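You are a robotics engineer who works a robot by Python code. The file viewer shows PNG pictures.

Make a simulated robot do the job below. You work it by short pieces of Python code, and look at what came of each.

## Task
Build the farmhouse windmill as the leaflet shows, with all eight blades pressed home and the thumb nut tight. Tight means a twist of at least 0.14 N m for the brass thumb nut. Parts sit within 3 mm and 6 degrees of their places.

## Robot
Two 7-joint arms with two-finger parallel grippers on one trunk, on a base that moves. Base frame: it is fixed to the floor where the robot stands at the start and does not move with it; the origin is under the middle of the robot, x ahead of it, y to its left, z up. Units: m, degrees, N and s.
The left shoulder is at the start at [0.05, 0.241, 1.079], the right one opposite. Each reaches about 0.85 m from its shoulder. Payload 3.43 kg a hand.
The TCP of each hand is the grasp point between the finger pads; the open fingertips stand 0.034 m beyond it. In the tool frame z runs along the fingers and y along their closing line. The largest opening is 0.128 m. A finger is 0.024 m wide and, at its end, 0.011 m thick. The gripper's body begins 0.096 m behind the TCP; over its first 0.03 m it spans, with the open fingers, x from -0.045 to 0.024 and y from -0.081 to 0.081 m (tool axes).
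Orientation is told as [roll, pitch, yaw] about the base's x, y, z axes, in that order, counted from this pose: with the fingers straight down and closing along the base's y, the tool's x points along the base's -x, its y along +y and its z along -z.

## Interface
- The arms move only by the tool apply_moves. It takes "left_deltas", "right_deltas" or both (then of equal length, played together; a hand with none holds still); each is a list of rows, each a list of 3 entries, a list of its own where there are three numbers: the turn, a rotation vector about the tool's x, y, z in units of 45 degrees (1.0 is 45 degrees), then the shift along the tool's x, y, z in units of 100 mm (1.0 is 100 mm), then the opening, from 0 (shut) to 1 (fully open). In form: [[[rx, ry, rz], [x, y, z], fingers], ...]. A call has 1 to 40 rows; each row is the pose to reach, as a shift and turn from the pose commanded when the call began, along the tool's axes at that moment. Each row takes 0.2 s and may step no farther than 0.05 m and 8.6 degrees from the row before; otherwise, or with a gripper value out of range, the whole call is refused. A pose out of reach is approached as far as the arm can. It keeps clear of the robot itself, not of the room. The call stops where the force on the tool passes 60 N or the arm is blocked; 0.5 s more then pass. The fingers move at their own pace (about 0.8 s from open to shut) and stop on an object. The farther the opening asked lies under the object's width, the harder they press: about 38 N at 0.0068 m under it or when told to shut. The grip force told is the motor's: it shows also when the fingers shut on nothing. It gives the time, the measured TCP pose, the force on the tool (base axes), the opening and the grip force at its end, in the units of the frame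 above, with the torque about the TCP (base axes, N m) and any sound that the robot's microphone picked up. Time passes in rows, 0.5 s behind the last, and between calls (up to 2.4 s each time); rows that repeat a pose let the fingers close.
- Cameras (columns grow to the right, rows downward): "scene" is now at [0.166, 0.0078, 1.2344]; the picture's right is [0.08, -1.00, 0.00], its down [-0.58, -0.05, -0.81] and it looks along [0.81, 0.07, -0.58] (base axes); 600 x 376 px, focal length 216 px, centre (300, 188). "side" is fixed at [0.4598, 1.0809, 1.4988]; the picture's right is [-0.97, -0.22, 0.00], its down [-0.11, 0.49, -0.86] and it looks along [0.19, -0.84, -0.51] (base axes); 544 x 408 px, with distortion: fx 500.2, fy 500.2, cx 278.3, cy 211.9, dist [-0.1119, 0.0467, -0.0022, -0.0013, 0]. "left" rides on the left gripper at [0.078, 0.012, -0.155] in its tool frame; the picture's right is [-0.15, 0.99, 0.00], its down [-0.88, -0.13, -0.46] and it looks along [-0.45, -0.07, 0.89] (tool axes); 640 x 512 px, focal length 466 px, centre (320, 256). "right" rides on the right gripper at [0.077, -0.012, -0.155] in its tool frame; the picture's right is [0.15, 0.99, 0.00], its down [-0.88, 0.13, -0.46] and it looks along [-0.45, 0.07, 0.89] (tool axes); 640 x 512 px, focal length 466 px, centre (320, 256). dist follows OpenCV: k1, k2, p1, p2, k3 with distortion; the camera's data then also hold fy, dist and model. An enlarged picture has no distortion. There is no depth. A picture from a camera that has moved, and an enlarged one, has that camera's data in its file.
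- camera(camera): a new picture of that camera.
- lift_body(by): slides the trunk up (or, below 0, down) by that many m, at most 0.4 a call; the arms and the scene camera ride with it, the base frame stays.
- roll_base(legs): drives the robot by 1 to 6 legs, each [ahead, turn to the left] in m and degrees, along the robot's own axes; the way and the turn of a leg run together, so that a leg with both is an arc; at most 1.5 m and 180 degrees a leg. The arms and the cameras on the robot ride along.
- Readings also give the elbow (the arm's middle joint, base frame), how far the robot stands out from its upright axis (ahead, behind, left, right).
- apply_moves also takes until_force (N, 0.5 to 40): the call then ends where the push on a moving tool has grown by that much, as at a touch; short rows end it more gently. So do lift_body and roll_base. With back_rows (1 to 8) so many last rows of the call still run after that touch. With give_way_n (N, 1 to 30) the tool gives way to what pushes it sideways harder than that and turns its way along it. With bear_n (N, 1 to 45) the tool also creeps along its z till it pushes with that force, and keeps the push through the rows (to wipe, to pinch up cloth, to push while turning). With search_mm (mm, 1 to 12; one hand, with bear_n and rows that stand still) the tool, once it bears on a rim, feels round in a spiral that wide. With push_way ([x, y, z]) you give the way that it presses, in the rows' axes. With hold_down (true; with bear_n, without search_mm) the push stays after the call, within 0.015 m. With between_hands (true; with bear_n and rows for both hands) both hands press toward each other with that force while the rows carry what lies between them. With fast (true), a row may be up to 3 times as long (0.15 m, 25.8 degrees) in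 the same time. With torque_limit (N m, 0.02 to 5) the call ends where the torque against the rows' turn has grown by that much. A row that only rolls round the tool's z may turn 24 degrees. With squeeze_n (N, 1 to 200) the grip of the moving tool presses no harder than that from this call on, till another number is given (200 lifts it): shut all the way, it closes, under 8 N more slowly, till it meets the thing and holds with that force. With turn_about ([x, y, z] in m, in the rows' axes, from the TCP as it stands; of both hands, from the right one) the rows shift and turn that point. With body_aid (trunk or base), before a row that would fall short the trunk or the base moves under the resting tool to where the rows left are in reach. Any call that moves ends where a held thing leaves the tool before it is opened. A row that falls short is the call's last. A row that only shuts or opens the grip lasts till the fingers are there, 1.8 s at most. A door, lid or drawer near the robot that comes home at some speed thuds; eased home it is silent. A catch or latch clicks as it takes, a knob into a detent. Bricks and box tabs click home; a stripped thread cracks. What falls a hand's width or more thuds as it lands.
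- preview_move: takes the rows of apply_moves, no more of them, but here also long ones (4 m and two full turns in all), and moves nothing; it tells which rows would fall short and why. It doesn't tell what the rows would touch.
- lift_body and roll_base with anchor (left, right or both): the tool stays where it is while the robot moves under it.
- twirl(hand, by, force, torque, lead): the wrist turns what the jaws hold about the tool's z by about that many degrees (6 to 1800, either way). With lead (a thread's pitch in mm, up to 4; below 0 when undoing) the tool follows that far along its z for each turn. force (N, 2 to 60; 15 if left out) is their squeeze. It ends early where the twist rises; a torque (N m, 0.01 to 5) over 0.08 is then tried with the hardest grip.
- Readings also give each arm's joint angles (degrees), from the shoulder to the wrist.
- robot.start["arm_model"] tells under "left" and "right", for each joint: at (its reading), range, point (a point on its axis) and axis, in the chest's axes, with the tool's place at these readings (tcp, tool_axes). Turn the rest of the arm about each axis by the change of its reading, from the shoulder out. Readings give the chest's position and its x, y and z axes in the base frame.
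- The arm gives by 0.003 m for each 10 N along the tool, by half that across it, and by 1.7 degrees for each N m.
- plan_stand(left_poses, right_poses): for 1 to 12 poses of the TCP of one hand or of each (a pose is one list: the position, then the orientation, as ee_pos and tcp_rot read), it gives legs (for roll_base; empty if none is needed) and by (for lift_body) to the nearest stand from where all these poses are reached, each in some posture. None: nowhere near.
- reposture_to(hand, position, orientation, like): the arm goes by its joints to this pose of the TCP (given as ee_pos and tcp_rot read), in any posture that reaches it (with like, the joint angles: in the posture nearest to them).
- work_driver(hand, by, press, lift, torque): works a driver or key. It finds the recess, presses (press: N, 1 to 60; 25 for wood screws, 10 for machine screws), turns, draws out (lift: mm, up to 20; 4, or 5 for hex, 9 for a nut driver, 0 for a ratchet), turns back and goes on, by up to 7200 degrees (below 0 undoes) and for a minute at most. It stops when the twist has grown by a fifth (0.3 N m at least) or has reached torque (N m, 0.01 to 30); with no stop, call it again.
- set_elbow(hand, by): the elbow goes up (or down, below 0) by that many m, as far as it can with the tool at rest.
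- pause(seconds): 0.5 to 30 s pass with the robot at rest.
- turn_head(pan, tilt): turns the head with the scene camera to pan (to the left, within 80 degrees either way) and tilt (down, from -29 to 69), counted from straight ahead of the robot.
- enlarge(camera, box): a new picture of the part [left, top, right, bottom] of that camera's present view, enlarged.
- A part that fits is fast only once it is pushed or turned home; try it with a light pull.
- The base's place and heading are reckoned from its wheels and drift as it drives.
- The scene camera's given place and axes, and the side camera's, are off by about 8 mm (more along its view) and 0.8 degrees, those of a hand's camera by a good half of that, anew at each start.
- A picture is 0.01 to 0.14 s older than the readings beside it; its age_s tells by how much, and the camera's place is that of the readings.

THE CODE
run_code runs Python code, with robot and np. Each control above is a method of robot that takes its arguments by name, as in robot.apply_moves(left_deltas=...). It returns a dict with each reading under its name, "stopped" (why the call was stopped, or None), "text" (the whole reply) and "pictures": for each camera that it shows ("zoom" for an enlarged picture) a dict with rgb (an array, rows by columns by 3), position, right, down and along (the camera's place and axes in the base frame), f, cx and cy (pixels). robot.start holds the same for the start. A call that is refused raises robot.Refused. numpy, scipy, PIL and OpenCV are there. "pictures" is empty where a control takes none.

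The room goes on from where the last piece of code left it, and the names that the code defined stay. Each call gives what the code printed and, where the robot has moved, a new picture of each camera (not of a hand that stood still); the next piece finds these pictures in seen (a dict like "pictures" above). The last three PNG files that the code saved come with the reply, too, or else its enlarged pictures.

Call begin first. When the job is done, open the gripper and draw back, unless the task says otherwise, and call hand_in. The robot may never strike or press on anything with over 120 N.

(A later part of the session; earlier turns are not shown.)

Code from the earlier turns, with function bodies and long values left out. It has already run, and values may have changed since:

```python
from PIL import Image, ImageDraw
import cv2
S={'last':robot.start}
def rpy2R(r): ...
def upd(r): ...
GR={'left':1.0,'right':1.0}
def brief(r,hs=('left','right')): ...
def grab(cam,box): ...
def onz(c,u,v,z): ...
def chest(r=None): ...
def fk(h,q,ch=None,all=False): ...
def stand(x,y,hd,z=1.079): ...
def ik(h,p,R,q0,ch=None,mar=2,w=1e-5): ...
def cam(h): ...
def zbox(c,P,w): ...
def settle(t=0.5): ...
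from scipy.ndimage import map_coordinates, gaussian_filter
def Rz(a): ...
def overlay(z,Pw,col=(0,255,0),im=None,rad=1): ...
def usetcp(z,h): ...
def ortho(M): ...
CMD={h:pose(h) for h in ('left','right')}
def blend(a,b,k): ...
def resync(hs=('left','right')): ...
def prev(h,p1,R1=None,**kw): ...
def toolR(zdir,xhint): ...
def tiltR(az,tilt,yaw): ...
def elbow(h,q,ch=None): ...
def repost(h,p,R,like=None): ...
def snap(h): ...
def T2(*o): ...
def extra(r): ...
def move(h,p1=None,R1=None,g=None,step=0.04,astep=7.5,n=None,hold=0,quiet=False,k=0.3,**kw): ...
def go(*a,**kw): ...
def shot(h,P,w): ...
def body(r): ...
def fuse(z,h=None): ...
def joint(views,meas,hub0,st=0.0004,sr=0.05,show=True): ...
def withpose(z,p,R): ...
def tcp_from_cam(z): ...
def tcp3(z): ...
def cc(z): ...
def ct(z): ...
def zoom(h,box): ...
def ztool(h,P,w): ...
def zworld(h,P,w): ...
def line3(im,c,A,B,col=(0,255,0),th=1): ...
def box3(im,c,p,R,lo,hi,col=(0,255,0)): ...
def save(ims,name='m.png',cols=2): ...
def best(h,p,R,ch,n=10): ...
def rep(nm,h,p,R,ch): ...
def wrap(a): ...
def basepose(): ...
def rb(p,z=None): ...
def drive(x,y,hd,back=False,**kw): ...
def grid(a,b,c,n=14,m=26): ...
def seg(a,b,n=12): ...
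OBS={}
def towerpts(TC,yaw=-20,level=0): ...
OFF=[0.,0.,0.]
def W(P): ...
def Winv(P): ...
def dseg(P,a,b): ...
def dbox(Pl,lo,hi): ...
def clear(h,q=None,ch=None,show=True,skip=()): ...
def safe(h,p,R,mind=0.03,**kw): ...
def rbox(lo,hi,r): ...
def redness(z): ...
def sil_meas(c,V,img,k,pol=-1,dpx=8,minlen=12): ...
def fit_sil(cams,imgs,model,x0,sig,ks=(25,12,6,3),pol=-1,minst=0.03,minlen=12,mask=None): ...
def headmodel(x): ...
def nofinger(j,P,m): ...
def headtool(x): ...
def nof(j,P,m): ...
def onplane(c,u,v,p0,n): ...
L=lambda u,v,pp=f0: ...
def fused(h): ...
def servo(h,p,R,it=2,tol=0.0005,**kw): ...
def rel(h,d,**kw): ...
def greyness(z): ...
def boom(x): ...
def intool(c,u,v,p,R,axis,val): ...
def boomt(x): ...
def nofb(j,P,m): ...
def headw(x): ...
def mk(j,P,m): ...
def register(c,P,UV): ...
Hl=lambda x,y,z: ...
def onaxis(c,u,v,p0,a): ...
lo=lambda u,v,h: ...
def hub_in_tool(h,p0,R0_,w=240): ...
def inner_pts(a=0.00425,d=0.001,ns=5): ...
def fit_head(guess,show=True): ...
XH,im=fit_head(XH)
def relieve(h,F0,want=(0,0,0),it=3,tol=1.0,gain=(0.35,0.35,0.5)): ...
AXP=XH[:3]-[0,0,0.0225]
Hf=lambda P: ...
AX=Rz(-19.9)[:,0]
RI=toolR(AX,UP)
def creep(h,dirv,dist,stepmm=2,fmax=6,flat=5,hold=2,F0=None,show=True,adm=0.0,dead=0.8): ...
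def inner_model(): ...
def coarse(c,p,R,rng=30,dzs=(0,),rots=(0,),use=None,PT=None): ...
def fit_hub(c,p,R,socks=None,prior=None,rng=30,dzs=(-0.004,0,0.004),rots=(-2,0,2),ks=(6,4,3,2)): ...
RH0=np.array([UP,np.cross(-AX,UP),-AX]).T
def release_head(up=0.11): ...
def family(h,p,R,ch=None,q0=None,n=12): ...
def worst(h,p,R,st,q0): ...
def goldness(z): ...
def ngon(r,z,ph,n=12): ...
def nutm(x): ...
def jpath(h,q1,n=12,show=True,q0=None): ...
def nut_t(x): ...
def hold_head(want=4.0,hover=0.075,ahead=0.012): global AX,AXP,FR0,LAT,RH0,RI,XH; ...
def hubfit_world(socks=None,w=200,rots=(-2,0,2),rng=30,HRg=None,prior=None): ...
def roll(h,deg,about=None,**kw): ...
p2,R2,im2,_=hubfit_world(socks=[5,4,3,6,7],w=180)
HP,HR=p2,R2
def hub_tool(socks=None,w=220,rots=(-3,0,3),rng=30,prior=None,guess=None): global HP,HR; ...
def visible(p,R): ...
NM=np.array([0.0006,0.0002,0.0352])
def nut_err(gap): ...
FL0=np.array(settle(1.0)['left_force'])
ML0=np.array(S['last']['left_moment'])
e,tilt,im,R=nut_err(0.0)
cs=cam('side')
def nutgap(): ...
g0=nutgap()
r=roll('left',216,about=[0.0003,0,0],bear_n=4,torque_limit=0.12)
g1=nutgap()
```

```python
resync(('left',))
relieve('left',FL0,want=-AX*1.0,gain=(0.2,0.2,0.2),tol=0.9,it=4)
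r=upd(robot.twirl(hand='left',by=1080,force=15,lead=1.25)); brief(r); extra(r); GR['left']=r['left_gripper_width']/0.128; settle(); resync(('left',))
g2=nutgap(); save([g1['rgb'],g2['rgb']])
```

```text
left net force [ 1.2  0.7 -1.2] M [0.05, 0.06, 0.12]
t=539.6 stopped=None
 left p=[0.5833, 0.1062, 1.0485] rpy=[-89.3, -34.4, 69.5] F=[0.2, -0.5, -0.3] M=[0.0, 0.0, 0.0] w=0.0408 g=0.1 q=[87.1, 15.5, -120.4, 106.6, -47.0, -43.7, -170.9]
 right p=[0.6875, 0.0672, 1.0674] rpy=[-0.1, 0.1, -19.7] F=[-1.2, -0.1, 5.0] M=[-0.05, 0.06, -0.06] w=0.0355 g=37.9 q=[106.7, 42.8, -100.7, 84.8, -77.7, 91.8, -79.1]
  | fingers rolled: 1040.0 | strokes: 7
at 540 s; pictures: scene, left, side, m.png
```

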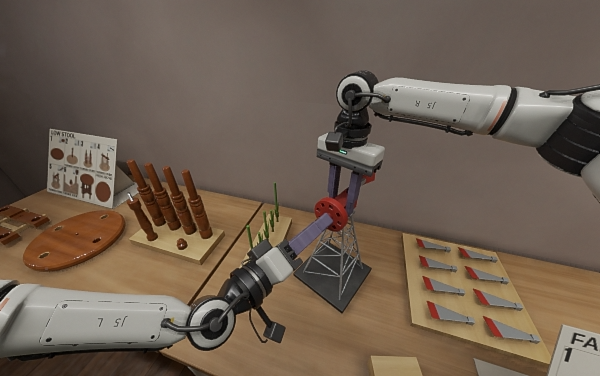

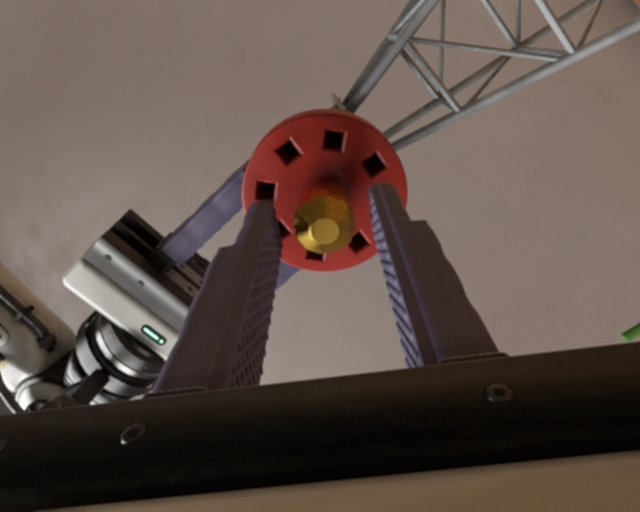

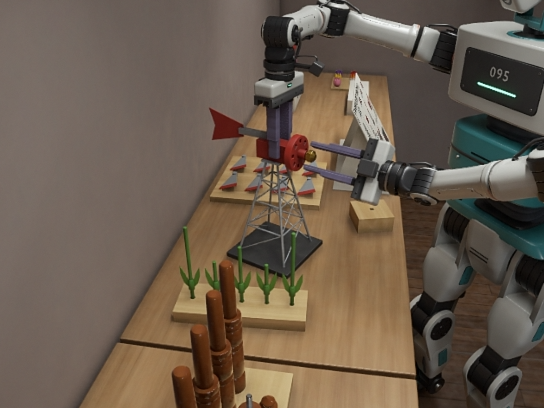

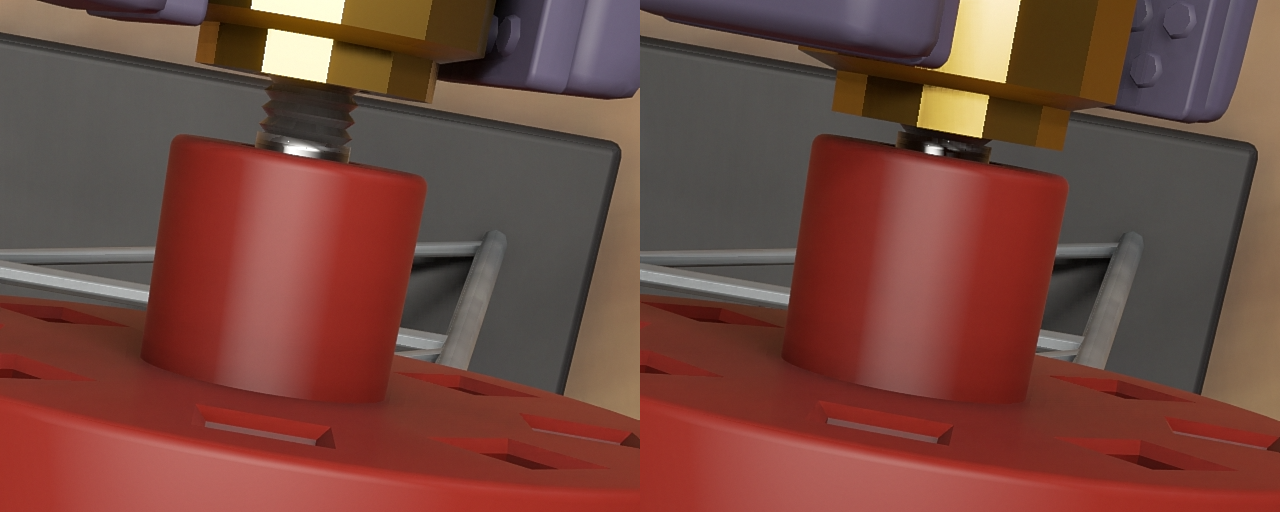

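```python
r=upd(robot.twirl(hand='left',by=720,force=8,lead=1.25)); brief(r); extra(r); GR['left']=r['left_gripper_width']/0.128; settle(); resync(('left',))
g3=nutgap(); save([g2['rgb'],g3['rgb']])
```

```text
t=582.4 stopped=it turns too hard, or the strokes slip, at about 0.34 N m
 left p=[0.5827, 0.1041, 1.0484] rpy=[86.6, 70.9, -112.9] F=[0.7, -0.2, -0.3] M=[-0.01, -0.01, 0.0] w=0.0408 g=0.0 q=[51.8, 21.9, -81.0, 107.3, -22.2, -22.0, -84.7]
 right p=[0.6876, 0.0672, 1.0674] rpy=[-0.1, 0.1, -19.6] F=[-1.4, -0.6, 5.0] M=[-0.04, 0.1, -0.03] w=0.0355 g=38.2 q=[106.7, 42.8, -100.7, 84.8, -77.7, 91.9, -79.2]
  | fingers rolled: 247.0 | strokes: 5 | stopped: it turns too hard, or the strokes slip, at about 0.34 N m
at 583 s; pictures: scene, left, side, m.png
```

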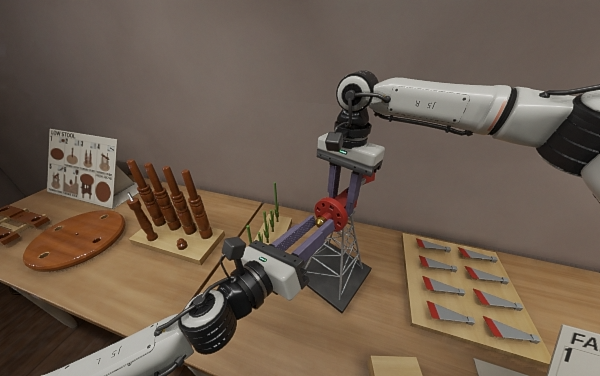

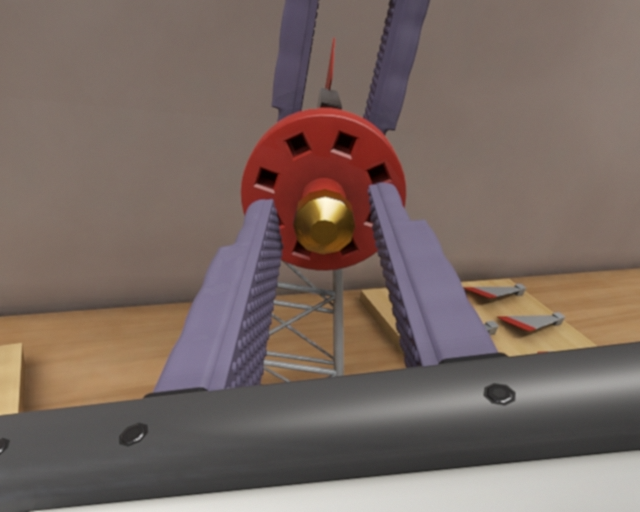

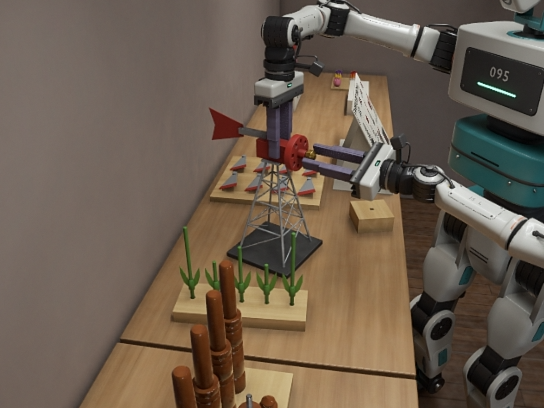

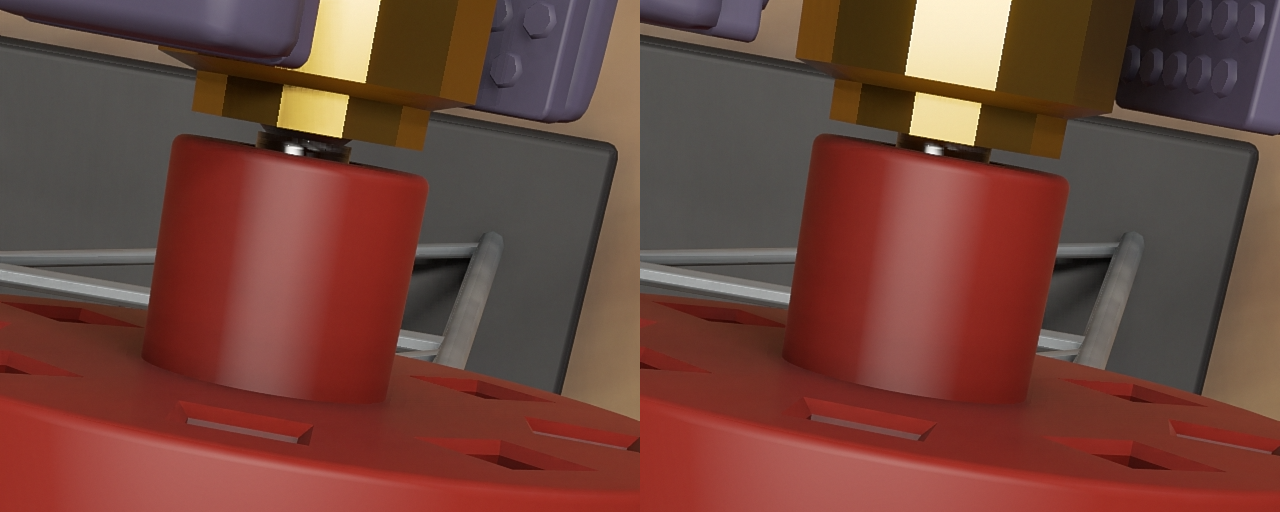

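```python
def nut_phase():
    z=ztool('left',[0,0,0.030],120); c=ct(z); im=z['rgb'].astype(float); g=gaussian_filter(np.log((im[...,1]+6)/(im[...,0]+6)),0.8); best=None
    for ph in (0,10,20):
        x,sd,ims=fit_sil([c],[g],nut_t,[0.0003,0,0.036,ph,0,0],[.002,.002,.002,8,.3,.3],ks=(16,8,4,3),minlen=10); print(x)
    return x,ims[0]
x,im=nut_phase(); save([im],cols=1)
```

```text
fit n=126 inl=113 med=0.37
[ 0.0007  0.0002  0.036   9.6897 -1.6177  3.2466]
fit n=126 inl=116 med=0.36
[ 0.0007  0.0002  0.036   9.7364 -1.5644  3.3164]
fit n=127 inl=116 med=0.36
[ 0.0008  0.0001  0.0358  9.8463 -1.4206  3.243 ]
at 583 s; pictures: m.png
```

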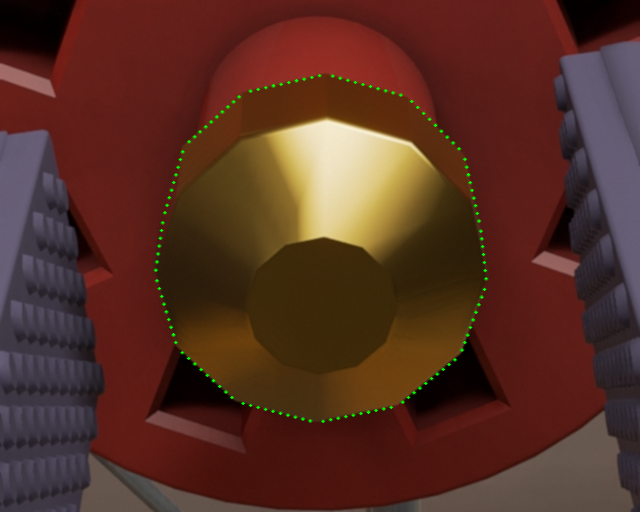

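```python
def meanFM(h,n=6):
    F=[];M=[]
    for i in range(n):
        r=settle(0.5); extra(r); F.append(r[h+'_force']); M.append(r[h+'_moment'])
    return np.mean(F,0),np.mean(M,0)
r=roll('left',-4.8); Fa,Ma=meanFM('left',8); print('zero',Fa,Ma)
gA=nutgap()
r=move('left',g=0,hold=5,k=0,squeeze_n=200)
for i in range(10):
    F,M=meanFM('left',6); tq=-(M-Ma)@AX; print(i,'twist %.3f'%tq,'F',(F-Fa).round(1),'rpy',S['last']['left_tcp_rot'])
    if tq>0.2: break
    r=roll('left',0.6)
gB=nutgap(); save([gA['rgb'],gB['rgb']])
```

```text
zero [0.2125 0.2125 0.1   ] [ 0.0113  0.0075 -0.0013]
t=589.3 stopped=None
 left p=[0.583, 0.1041, 1.0483] rpy=[87.6, 66.1, -111.7] F=[0.5, 1.5, 0.0] M=[0.01, 0.04, 0.05] w=0.0260 g=37.9 q=[50.4, 21.6, -79.6, 107.2, -20.9, -21.6, -82.5]
  err mm [ 0.3 -0.1 -0.1] deg 0.2 elbow [0.1201, 0.3657, 1.0382]
0 twist 0.005 F [0.2 1.3 0.1] rpy [87.6, 66.1, -111.7]
1 twist 0.153 F [1.1 0.6 1.4] rpy [87.4, 66.3, -111.9]
2 twist 0.216 F [-0.8 -0.2  1.9] rpy [87.9, 66.7, -111.5]
at 599 s; pictures: scene, left, side, m.png
```

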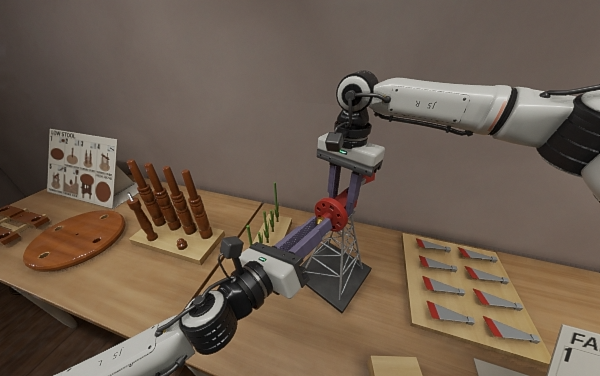

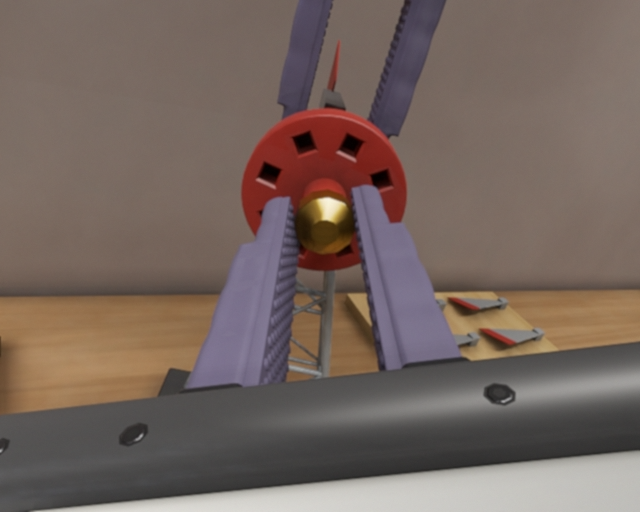

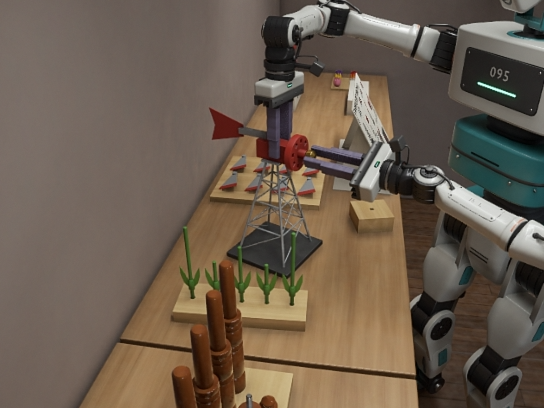

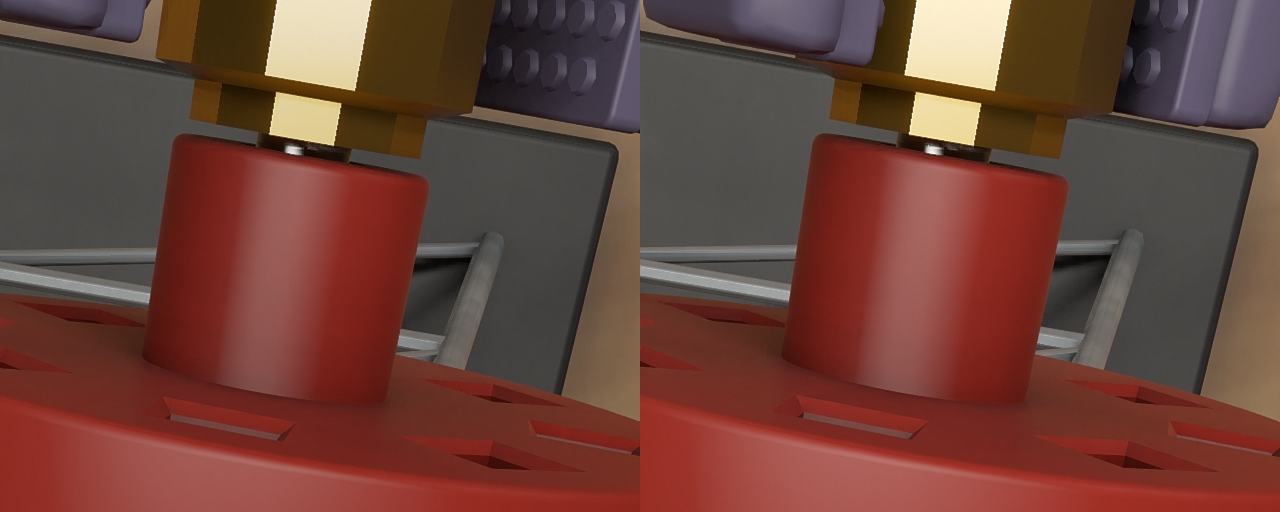

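```python
r=move('left',g=0.35,hold=4,k=0,quiet=True); settle(); resync(('left',))
go('left',CMD['left'][0]-AX*0.03,step=0.01)
go('left',AXP-AX*0.17,RI,step=0.02,g=0.6); settle()
ROTS=tuple(np.arange(-22.5,22.6,2.5))
def ang(R): return np.degrees(np.arctan2((RH0.T@R)[1,0],(RH0.T@R)[0,0]))
HR=RH0.copy()
for i in range(4):
    pt,Rt_,info,im,R=hub_tool(socks=[0,1,2,6,7],rots=ROTS if i==0 else (-3,0,3)); print(S['last']['time'],info,Hf(HP),'angle',ang(HR).round(2)); settle(3)
save([im],cols=1)
```

```text
604.2 score 0.117 inl 100/100 rms 0.14 [-62.9   1.1 -17.7] angle -11.19
607.2 score 0.120 inl 100/100 rms 0.14 [-62.9   1.1 -17.7] angle -11.21
610.2 score 0.120 inl 100/100 rms 0.14 [-63.    1.1 -17.7] angle -11.22
613.2 score 0.120 inl 100/100 rms 0.13 [-63.    1.1 -17.7] angle -11.23
at 616 s; pictures: scene, left, side, m.png
```

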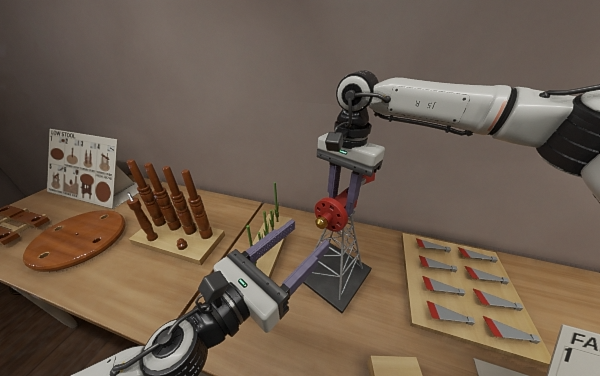

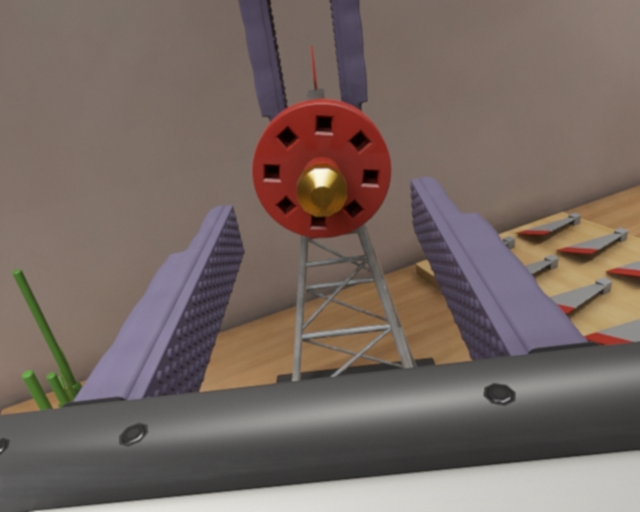

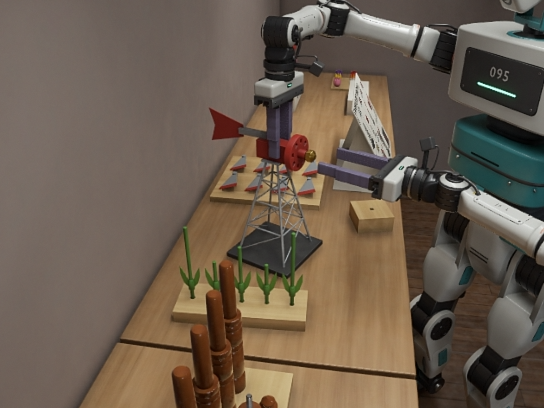

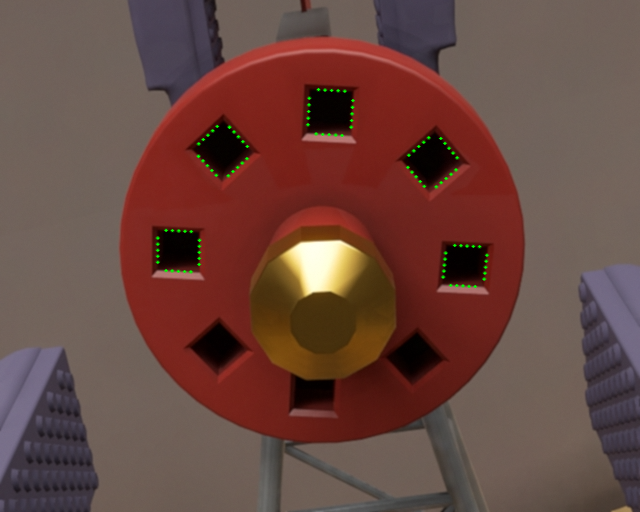

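```python
z=zworld('left',HP,160); p,R=tcp3(z); c=ct(z)
def brass(z): im=z['rgb'].astype(float); return gaussian_filter(np.log((im[...,1]+6)/(im[...,0]+6)),0.8)
def nut_h(x,p0,R0_): return (np.vstack([ngon(0.0133,0,x[3]),ngon(0.0133,0.0105,x[3]),ngon(0.0061,0.0171,x[3])])+x[:3])@R0_.T+p0
pt_,Rh0=R.T@(HP-p),R.T@RH0
for ph in (0,10,20):
    x,sd,ims=fit_sil([c],[brass(z)],lambda x:nut_h(x,pt_,Rh0),[0,0,0.0237,ph],[.002,.002,.001,8],ks=(12,8,4,3),minlen=10); print(x)
NUTH=x.copy()
def clear_geo(h,p,R,st,sw,obs=None):
    sy=1 if h=='left' else -1; Sh=st[0]+st[1]@[0.05,0.241*sy,0]; Wr=p-R[:,2]*0.236; d=Wr-Sh; D=np.linalg.norm(d)
    if D>0.595: return -1,None,D
    u=d/D; a=(0.3107**2-0.3007**2+D*D)/(2*D); rr=np.sqrt(0.3107**2-a*a); o=np.cross([0,0,1],u)*sy; o/=np.linalg.norm(o); w=np.cross(u,o)*sy
    E=Sh+u*a+rr*(np.cos(np.radians(sw))*o+np.sin(np.radians(sw))*w); out={}
    for k,P in (obs or OBS).items():
        out[k]=min(dseg(P,Sh,E).min()-0.07,dseg(P,E,Wr).min()-0.058)
    return min(out.values()),E,D
BLADES={}
for j,(nm,x0,y0) in enumerate([('L',0.6703,-0.3006),('R',0.6771,-0.4350)]):
    for i in range(4): BLADES[nm+str(i+1)]=np.array([x0+0.081*i,y0+0.0041*i,0.7952])
ob2=dict(OBS); ob2['tower']=towerpts(np.array([0.698,0.062]),level=2)
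for nm,b in BLADES.items():
    res=[]
    for bx in np.arange(0.0,0.181,0.03):
      for by in np.arange(-0.56,-0.2,0.03):
        for hd in (-40,-50,-60):
            st=stand(bx,by,hd,1.215); p=b+[0,0,0.026]
            v=[clear_geo('left',p,rpy2R([0,0,93]),st,sw,ob2) for sw in (12,30)]
            if v[0][2]<0.575: res.append((round(min(v[0][0],v[1][0]),3),round(bx,2),round(by,2),hd,round(v[0][2],2)))
    res.sort(reverse=True); print(nm,[tuple(map(float,r)) for r in res[:4]])
```

```text
fit n=78 inl=78 med=0.27
[ 0.0014 -0.0003  0.0256  8.5368]
fit n=78 inl=78 med=0.26
[ 0.0014 -0.0003  0.0255  8.8031]
fit n=78 inl=78 med=0.31
[ 0.0015 -0.0003  0.0257  9.4134]
L1 [(0.053, 0.15, -0.44, -60.0, 0.33), (0.053, 0.15, -0.47, -50.0, 0.35), (0.053, 0.09, -0.41, -60.0, 0.38), (0.053, 0.06, -0.38, -60.0, 0.41)]
L2 [(0.088, 0.15, -0.5, -60.0, 0.42), (0.088, 0.15, -0.53, -50.0, 0.43), (0.086, 0.12, -0.53, -40.0, 0.47), (0.085, 0.09, -0.5, -40.0, 0.5)]
L3 [(0.095, 0.15, -0.53, -40.0, 0.52), (0.095, 0.12, -0.47, -60.0, 0.51), (0.095, 0.12, -0.5, -40.0, 0.55), (0.095, 0.09, -0.44, -40.0, 0.57)]
L4 [(0.014, 0.18, -0.2, -60.0, 0.55), (0.014, 0.18, -0.23, -50.0, 0.57), (0.014, 0.18, -0.23, -60.0, 0.54), (0.014, 0.18, -0.26, -50.0, 0.56)]
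R1 [(0.066, 0.18, -0.2, -50.0, 0.48), (0.066, 0.18, -0.2, -60.0, 0.44), (0.066, 0.18, -0.23, -40.0, 0.5), (0.066, 0.18, -0.23, -50.0, 0.45)]
R2 [(0.114, 0.18, -0.32, -60.0, 0.42), (0.114, 0.18, -0.35, -60.0, 0.41), (0.114, 0.18, -0.38, -50.0, 0.43), (0.112, 0.15, -0.35, -60.0, 0.44)]
R3 [(0.095, 0.18, -0.23, -60.0, 0.53), (0.095, 0.18, -0.26, -50.0, 0.55), (0.095, 0.18, -0.26, -60.0, 0.52), (0.095, 0.18, -0.29, -40.0, 0.57)]
R4 [(0.016, 0.18, -0.29, -60.0, 0.57), (0.016, 0.18, -0.32, -60.0, 0.56), (0.016, 0.18, -0.35, -60.0, 0.55), (0.016, 0.18, -0.38, -50.0, 0.57)]
at 616 s; pictures: 761_zoom.png
```

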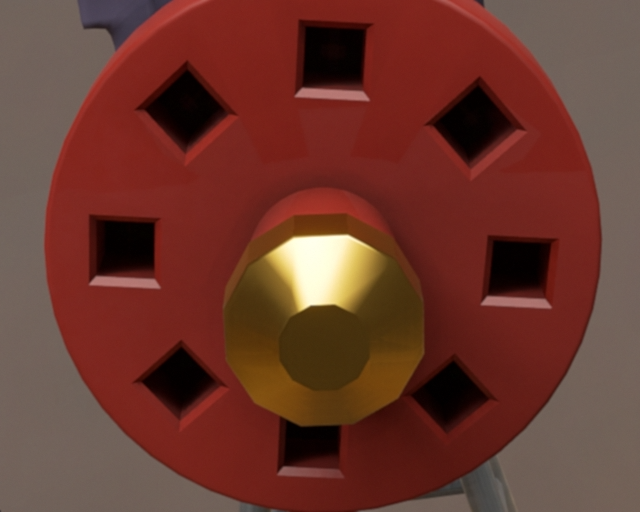

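```python
upd(robot.turn_head(pan=-25,tilt=15)); settle()
p,R=fused('right'); cs=cam('scene'); z1=grab('scene',zbox(cs,p+R@[0,0,-0.12],230)); cd=cam('side'); z2=grab('side',zbox(cd,p+R@[0,0,-0.12],230))
ims=[]
for z in (z1,z2):
    im=cv2.resize(z['rgb'],None,fx=2,fy=2,interpolation=cv2.INTER_CUBIC); c=dict(z); c['f']=z['f']*2; c['cx']=z['cx']*2; c['cy']=z['cy']*2
    if 'fy' in c: c['fy']=c['f']
    box3(im,c,p,R,[-0.045,-0.081,-0.126],[0.024,0.081,-0.096]); box3(im,c,p,R,[-0.012,-0.029,0],[0.012,0.029,0.034],(255,255,0)); ims.append(im)
save([ims[0]],'a.png',1); save([ims[1]],'b.png',1)
z3=grab('side',[90,150,300,308])
```

```text
at 618 s; pictures: scene, side, a.png, b.png
```

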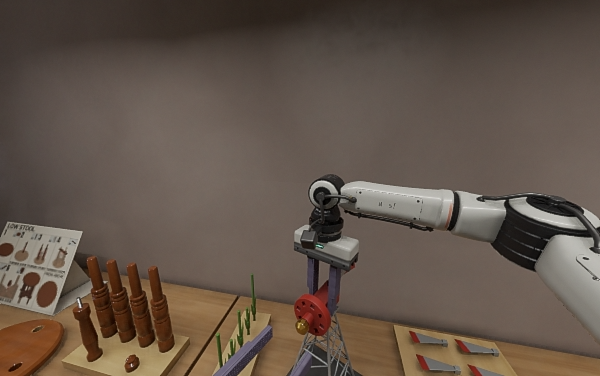

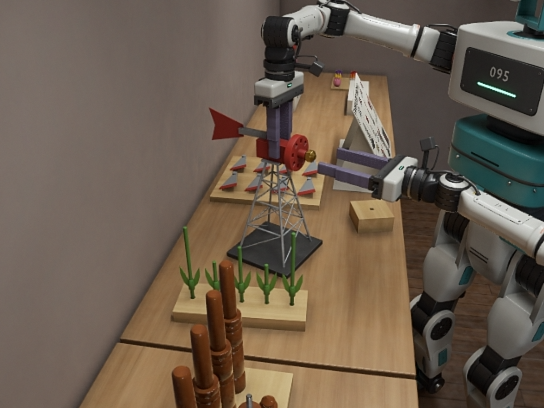

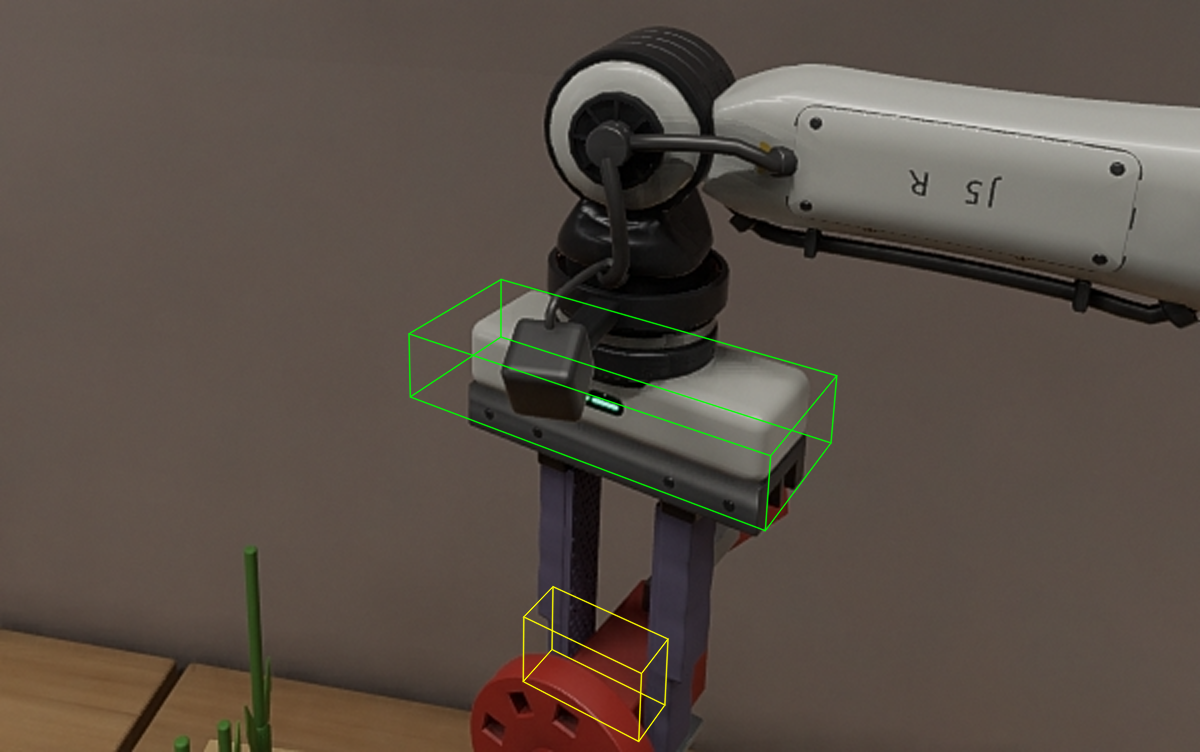

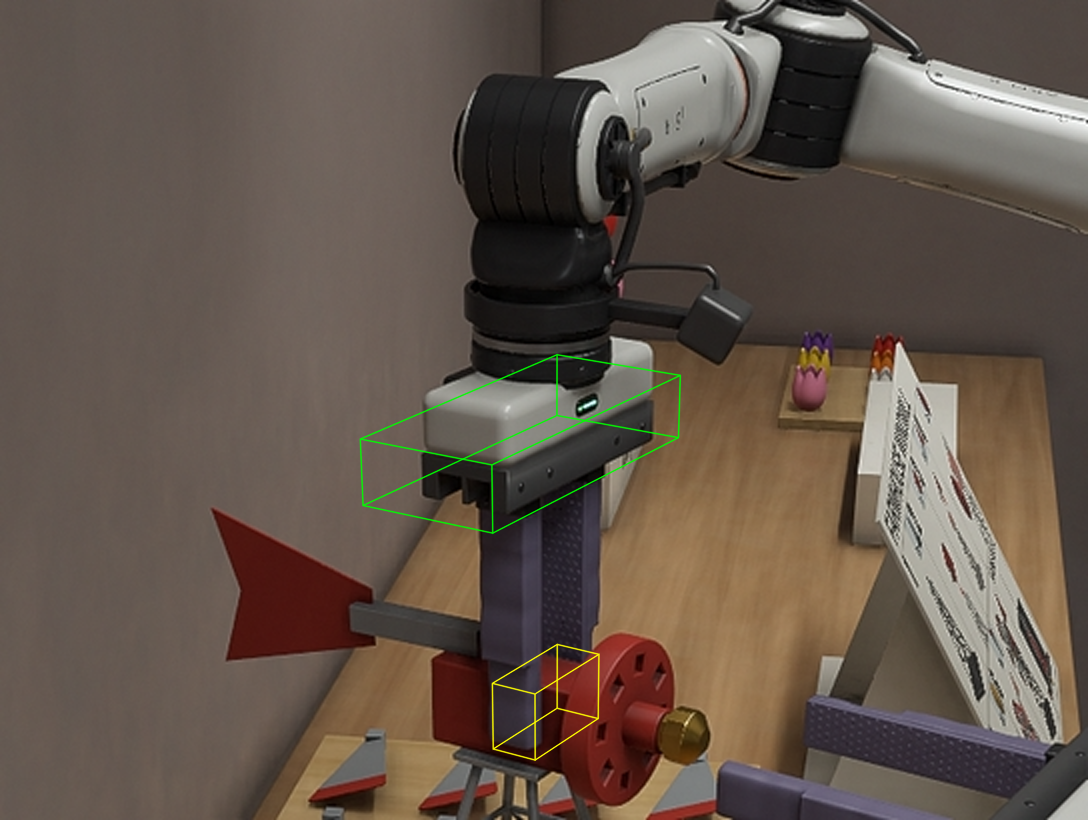

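```python
def clear(h,q=None,ch=None,show=True,skip=()):
    if q is None: q=S['last'][h+'_joint angles']
    p,R,pts=fk(h,q,ch,True); out={}
    for k,P in OBS.items():
        if k in skip: continue
        P=W(P); Pl=(P-p)@R; sy=1 if h=='left' else -1
        d={'upper':dseg(P,pts[1],pts[3]).min()-0.065,'fore':dseg(P,pts[3],pts[5]).min()-0.055,'wrist':dseg(P,pts[5],p-R[:,2]*0.15).min()-0.055,
           'body':dbox(Pl,[-0.045,-0.071,-0.16],[0.026,0.071,-0.096]).min(),'cam':np.linalg.norm(Pl-[0.085,0.012*sy,-0.168],axis=1).min()-0.03}
        m=min(d,key=d.get); out[k]=(round(d[m],3),m)
    if show: print('  clear',{k:(float(v[0]),v[1]) for k,v in out.items() if v[0]<0.15})
    return min(v[0] for v in out.values())
OBS['tower']=towerpts(np.array([0.698,0.062]),level=2)
OBS['wall']=grid([1.008,-0.7,0.76],[1.008,-0.7,1.5],[0.951,0.4,0.76],40,90)
MAPH=np.array([0.6978,0.0623,-19.9])     # the head in the map
SI=np.array([0.124,-0.074,40.5])
def mstand(s): p=W([s[0],s[1],0]); return np.array([p[0],p[1],s[2]+OFF[2]])
def relR(yaw): return rpy2R([0,0,basepose()[2]+yaw])
def park_right():
    go('right',XH[:3]+Rz(XH[3])@[-0.012,-0.10,0.115],step=0.035)
    go('right',rb([0.33,-0.36,1.19]),relR(-50),step=0.04)
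def goto_line(s):
    """go to stand s (odometry) by backing to where its axis crosses ours, turning, and rolling in"""
    x0,y0,h0=basepose(); d0=Rz(h0)[:2,0]; d1=Rz(s[2])[:2,0]; t,u=np.linalg.solve(np.c_[d0,d1],s[:2]-[x0,y0]); print('  back',round(t,3),'in',round(u,3)); return t,u
def roll_to(s):
    x0,y0,h0=basepose(); d=np.array(s[:2])-[x0,y0]; a=np.degrees(np.arctan2(d[1],d[0])); assert abs(wrap(a-s[2]))<25,(a,s)
    if abs(wrap(a-h0))>0.7: body(robot.roll_base(legs=[[0,float(wrap(a-h0))]]))
    x0,y0,h0=basepose(); d=np.array(s[:2])-[x0,y0]; a=np.degrees(np.arctan2(d[1],d[0]))
    if abs(wrap(a-h0))>1.2: body(robot.roll_base(legs=[[0,float(wrap(a-h0))]])); x0,y0,h0=basepose()
    return body(robot.roll_base(legs=[[float((np.array(s[:2])-[x0,y0])@Rz(h0)[:2,0]),0]]))
def left_park(relyaw=148):
    tp=rb([0.38,0.22,1.16]); R=relR(relyaw); q1,e=ik('left',tp,R,[130,48,-108,105,-62,98,relyaw-131]); d=jpath('left',q1,10,show=False); print('  park q',q1.round(0),'path clearance',round(d,3)); assert e<0.002 and d>0.03
    repost('left',tp,R,like=q1); settle(); resync(('left',))
go('left',AXP-AX*0.21,RI,step=0.03,g=0.3)
release_head(); park_right()
SPK=np.array([0.17,-0.38,-55.])
t,u=goto_line(mstand(SPK)); body(robot.roll_base(legs=[[float(t),0]]))
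left_park()
roll_to(mstand(SPK)); upd(robot.turn_head(pan=55,tilt=35)); brief(S['last'])
```

```text
back -0.14 in 0.264
base [0.0199, -0.1625, 40.0] chest [0.0186, -0.1621, 1.2245] travel [-0.395, 0.006] stopped None
  park q [ 132.   50. -108.  112.  -60.   95.   27.] path clearance 0.101
t=631.5 stopped=None
 left p=[0.1682, 0.25, 1.1591] rpy=[0.0, 0.0, -171.9] F=[0.1, -0.5, 1.0] M=[0.03, 0.01, 0.0] w=0.0384 g=0.0 q=[129.6, 50.8, -104.7, 112.2, -61.2, 96.3, 27.8]
base [0.0186, -0.167, -54.5] chest [0.019, -0.1626, 1.2228] travel [-0.394, 0.007] stopped None
base [0.0191, -0.1632, -55.3] chest [0.019, -0.1626, 1.2228] travel [-0.394, 0.007] stopped None
base [0.168, -0.3768, -55.4] chest [0.1675, -0.3776, 1.2217] travel [-0.394, 0.007] stopped None
t=643.8 stopped=None
 left p=[0.5658, -0.5644, 1.1605] rpy=[0.0, 0.0, 92.8] F=[0.0, 0.4, 0.7] M=[0.01, 0.01, -0.03] w=0.0384 g=0.0 q=[129.5, 50.6, -104.6, 112.1, -61.1, 96.3, 27.8]
 right p=[0.0602, -0.8547, 1.1885] rpy=[0.0, 0.1, -105.2] F=[0.5, -0.1, -0.3] M=[0.03, 0.0, 0.02] w=0.0574 g=0.0 q=[131.6, 74.5, -96.7, 113.9, -64.6, 115.4, -85.3]
at 644 s; pictures: scene, right, left, side
```

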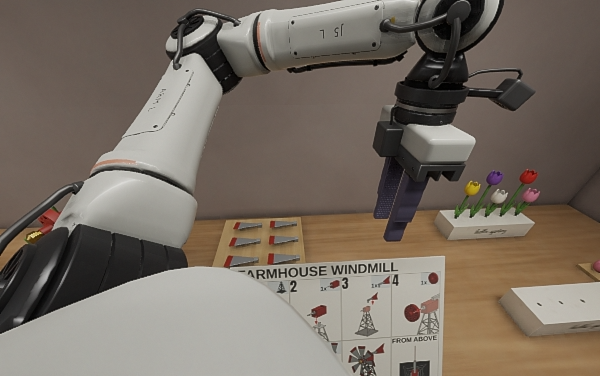

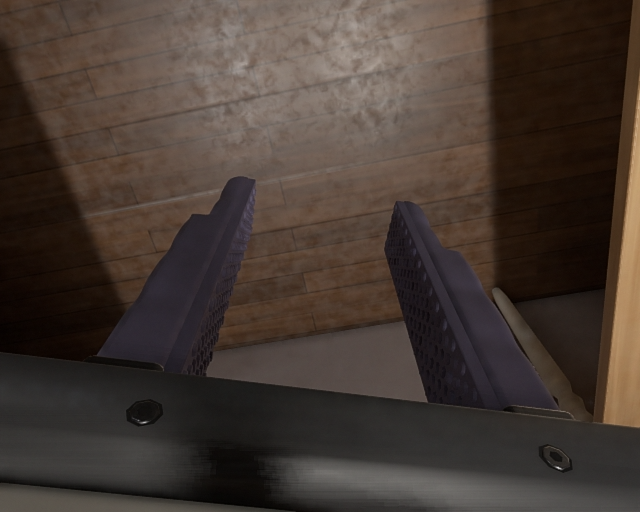

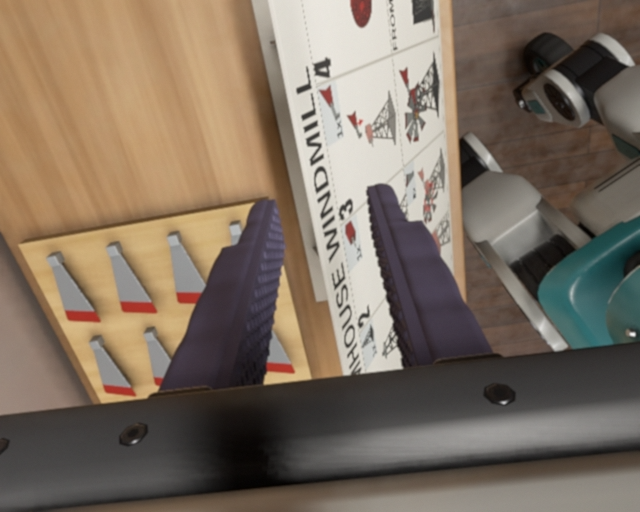

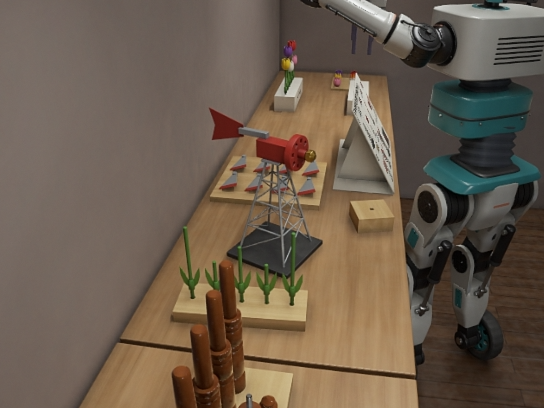

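```python
Rp=rpy2R([0,0,92.9])
safe('left',[0.72,-0.48,1.12],Rp,g=0.8,step=0.035)
safe('left',[0.74,-0.44,1.0],Rp,step=0.03); settle(); print(S['last']['left_elbow']); clear('left')
c0=snap('left'); c0['q']=S['last']['left_joint angles']; c0['ch']=chest(); c=cc(c0); im=c['rgb'].copy(); overlay(c,W(np.array(list(BLADES.values()))),im=im,rad=2)
Image.fromarray(im).resize((1280,1024),Image.BICUBIC).save('m.png')
```

```text
[0.6729, -0.1444, 1.2365]
  clear {'leaflet': (0.128, 'body'), 'tower': (0.129, 'upper')}
at 648 s; pictures: scene, left, side, m.png
```

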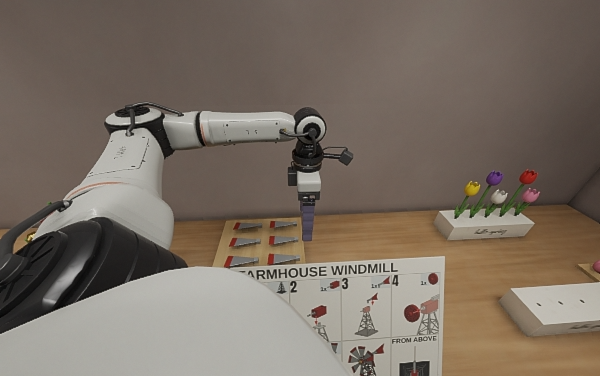

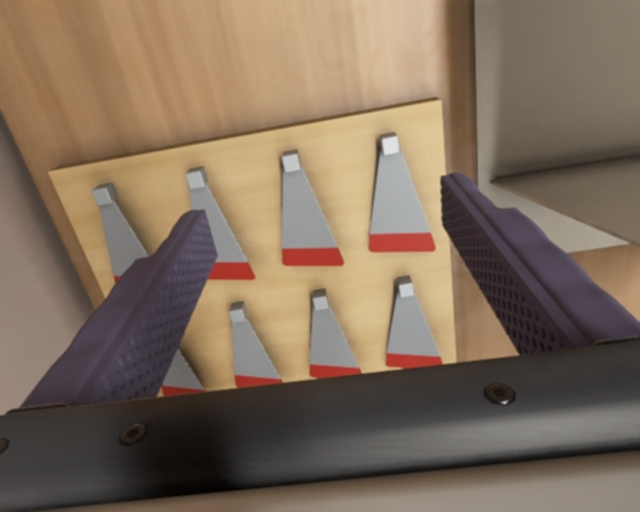

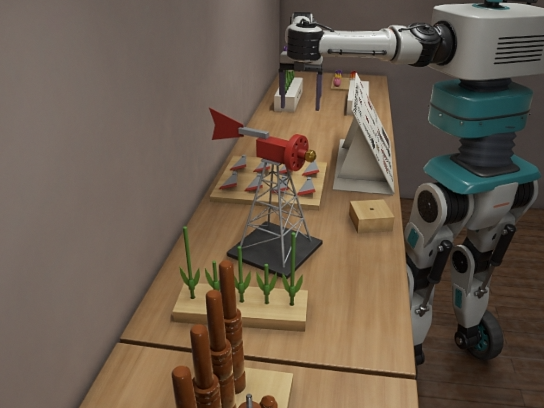

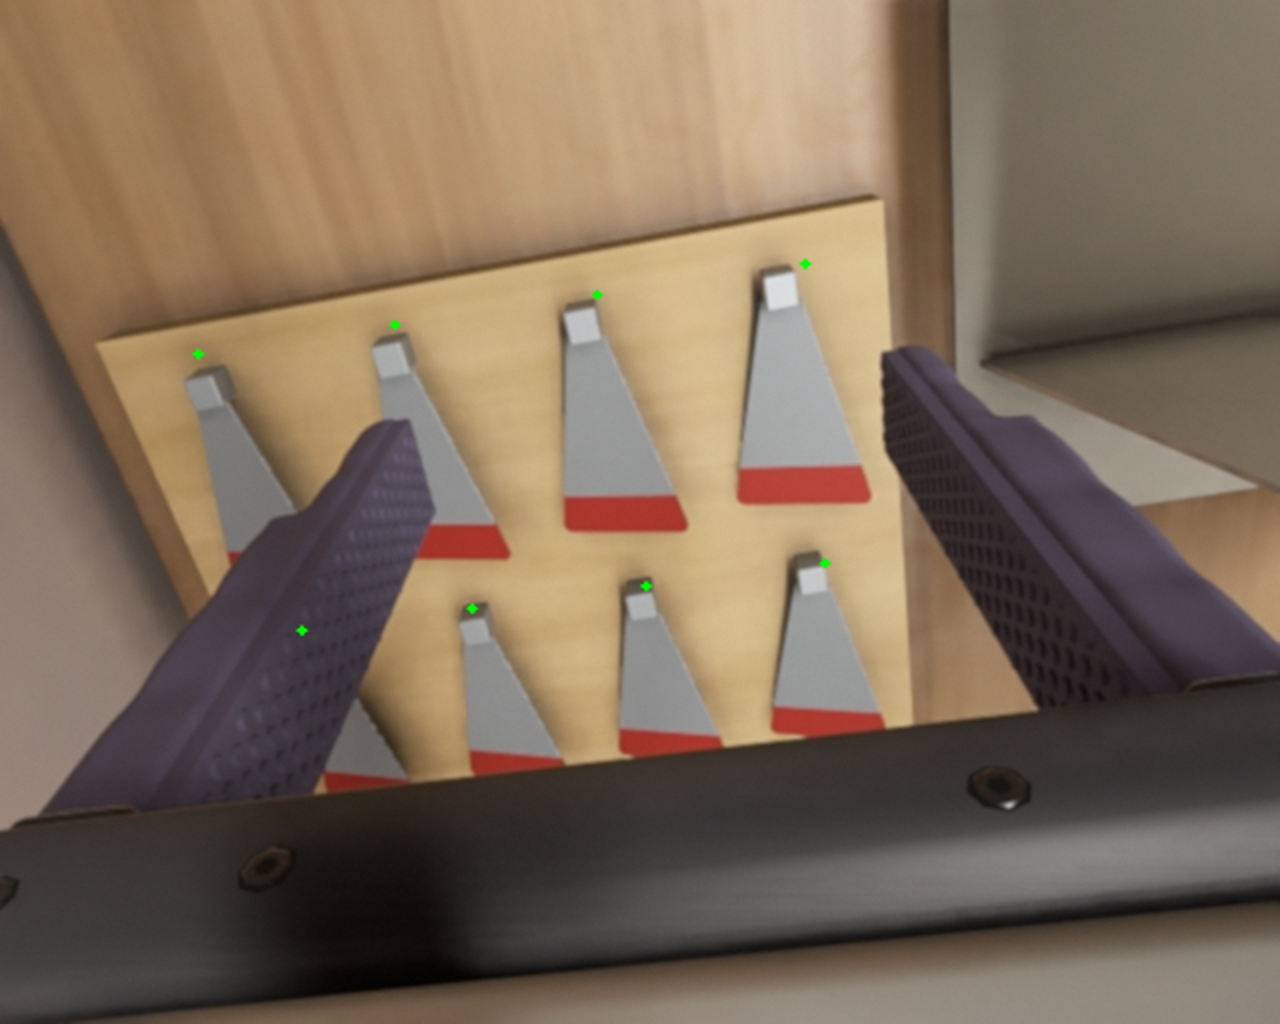

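```python
M_={k:onz(c,u/2,v/2,0.7952) for k,(u,v) in dict(R1=(780,291),R2=(582,326),R3=(393,359),R4=(205,393),L1=(812,579),L2=(640,604),L3=(476,629)).items()}
for k in M_: print(k,M_[k],((M_[k]-BLADES[k])*1e3).round(1))
print('corners',onz(c,882/2,202/2,0.780),onz(c,97/2,346/2,0.780),'table edge',onz(c,0,218/2,0.76),onz(c,185/2,620/2,0.76),'leaflet plate',onz(c,949/2,0,0.762),onz(c,956/2,360/2,0.762))
d=M_['R4']-M_['R1']; print(np.linalg.norm(d)/3,np.degrees(np.arctan2(d[1],d[0])))
b=M_['R1']; Rp=rpy2R([0,0,np.degrees(np.arctan2(d[1],d[0]))+90])
safe('left',b+[0,0,0.14],Rp,g=0.6,step=0.03); clear('left')
safe('left',b+[0,0,0.065],Rp,step=0.02); settle(); clear('left'); print(S['last']['left_elbow'])
zb1=zworld('left',b+[0,0.035,0],260); zb2=zworld('left',b,107); save([zb1['rgb'],zb2['rgb']])
```

```text
R1 [ 0.687  -0.4254  0.7952] [9.9 9.6 0. ]
R2 [ 0.7656 -0.4191  0.7952] [ 7.5 11.8  0. ]
R3 [ 0.8429 -0.4131  0.7952] [ 3.8 13.7  0. ]
R4 [ 0.9225 -0.4064  0.7952] [ 2.4 16.3  0. ]
L1 [ 0.6762 -0.2929  0.7952] [5.9 7.7 0. ]
L2 [ 0.7552 -0.2872  0.7952] [3.9 9.3 0. ]
L3 [ 0.8326 -0.2811  0.7952] [ 0.3 11.3  0. ]
corners [ 0.6445 -0.4525  0.78  ] [ 0.9687 -0.4261  0.78  ] table edge [ 1.0013 -0.4776  0.76  ] [ 0.9882 -0.2779  0.76  ] leaflet plate [ 0.617  -0.5196  0.762 ] [ 0.6063 -0.3789  0.762 ]
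0.07874862305495176 4.634887239933863
  clear {'leaflet': (0.058, 'body'), 'tower': (0.106, 'upper')}
  clear {'leaflet': (0.058, 'body'), 'tower': (0.106, 'upper')}
  clear {'leaflet': (0.053, 'body'), 'tower': (0.125, 'upper')}
  clear {'leaflet': (0.053, 'body'), 'tower': (0.125, 'upper')}
[0.6776, -0.1508, 1.217]
at 651 s; pictures: scene, left, side, m.png
```

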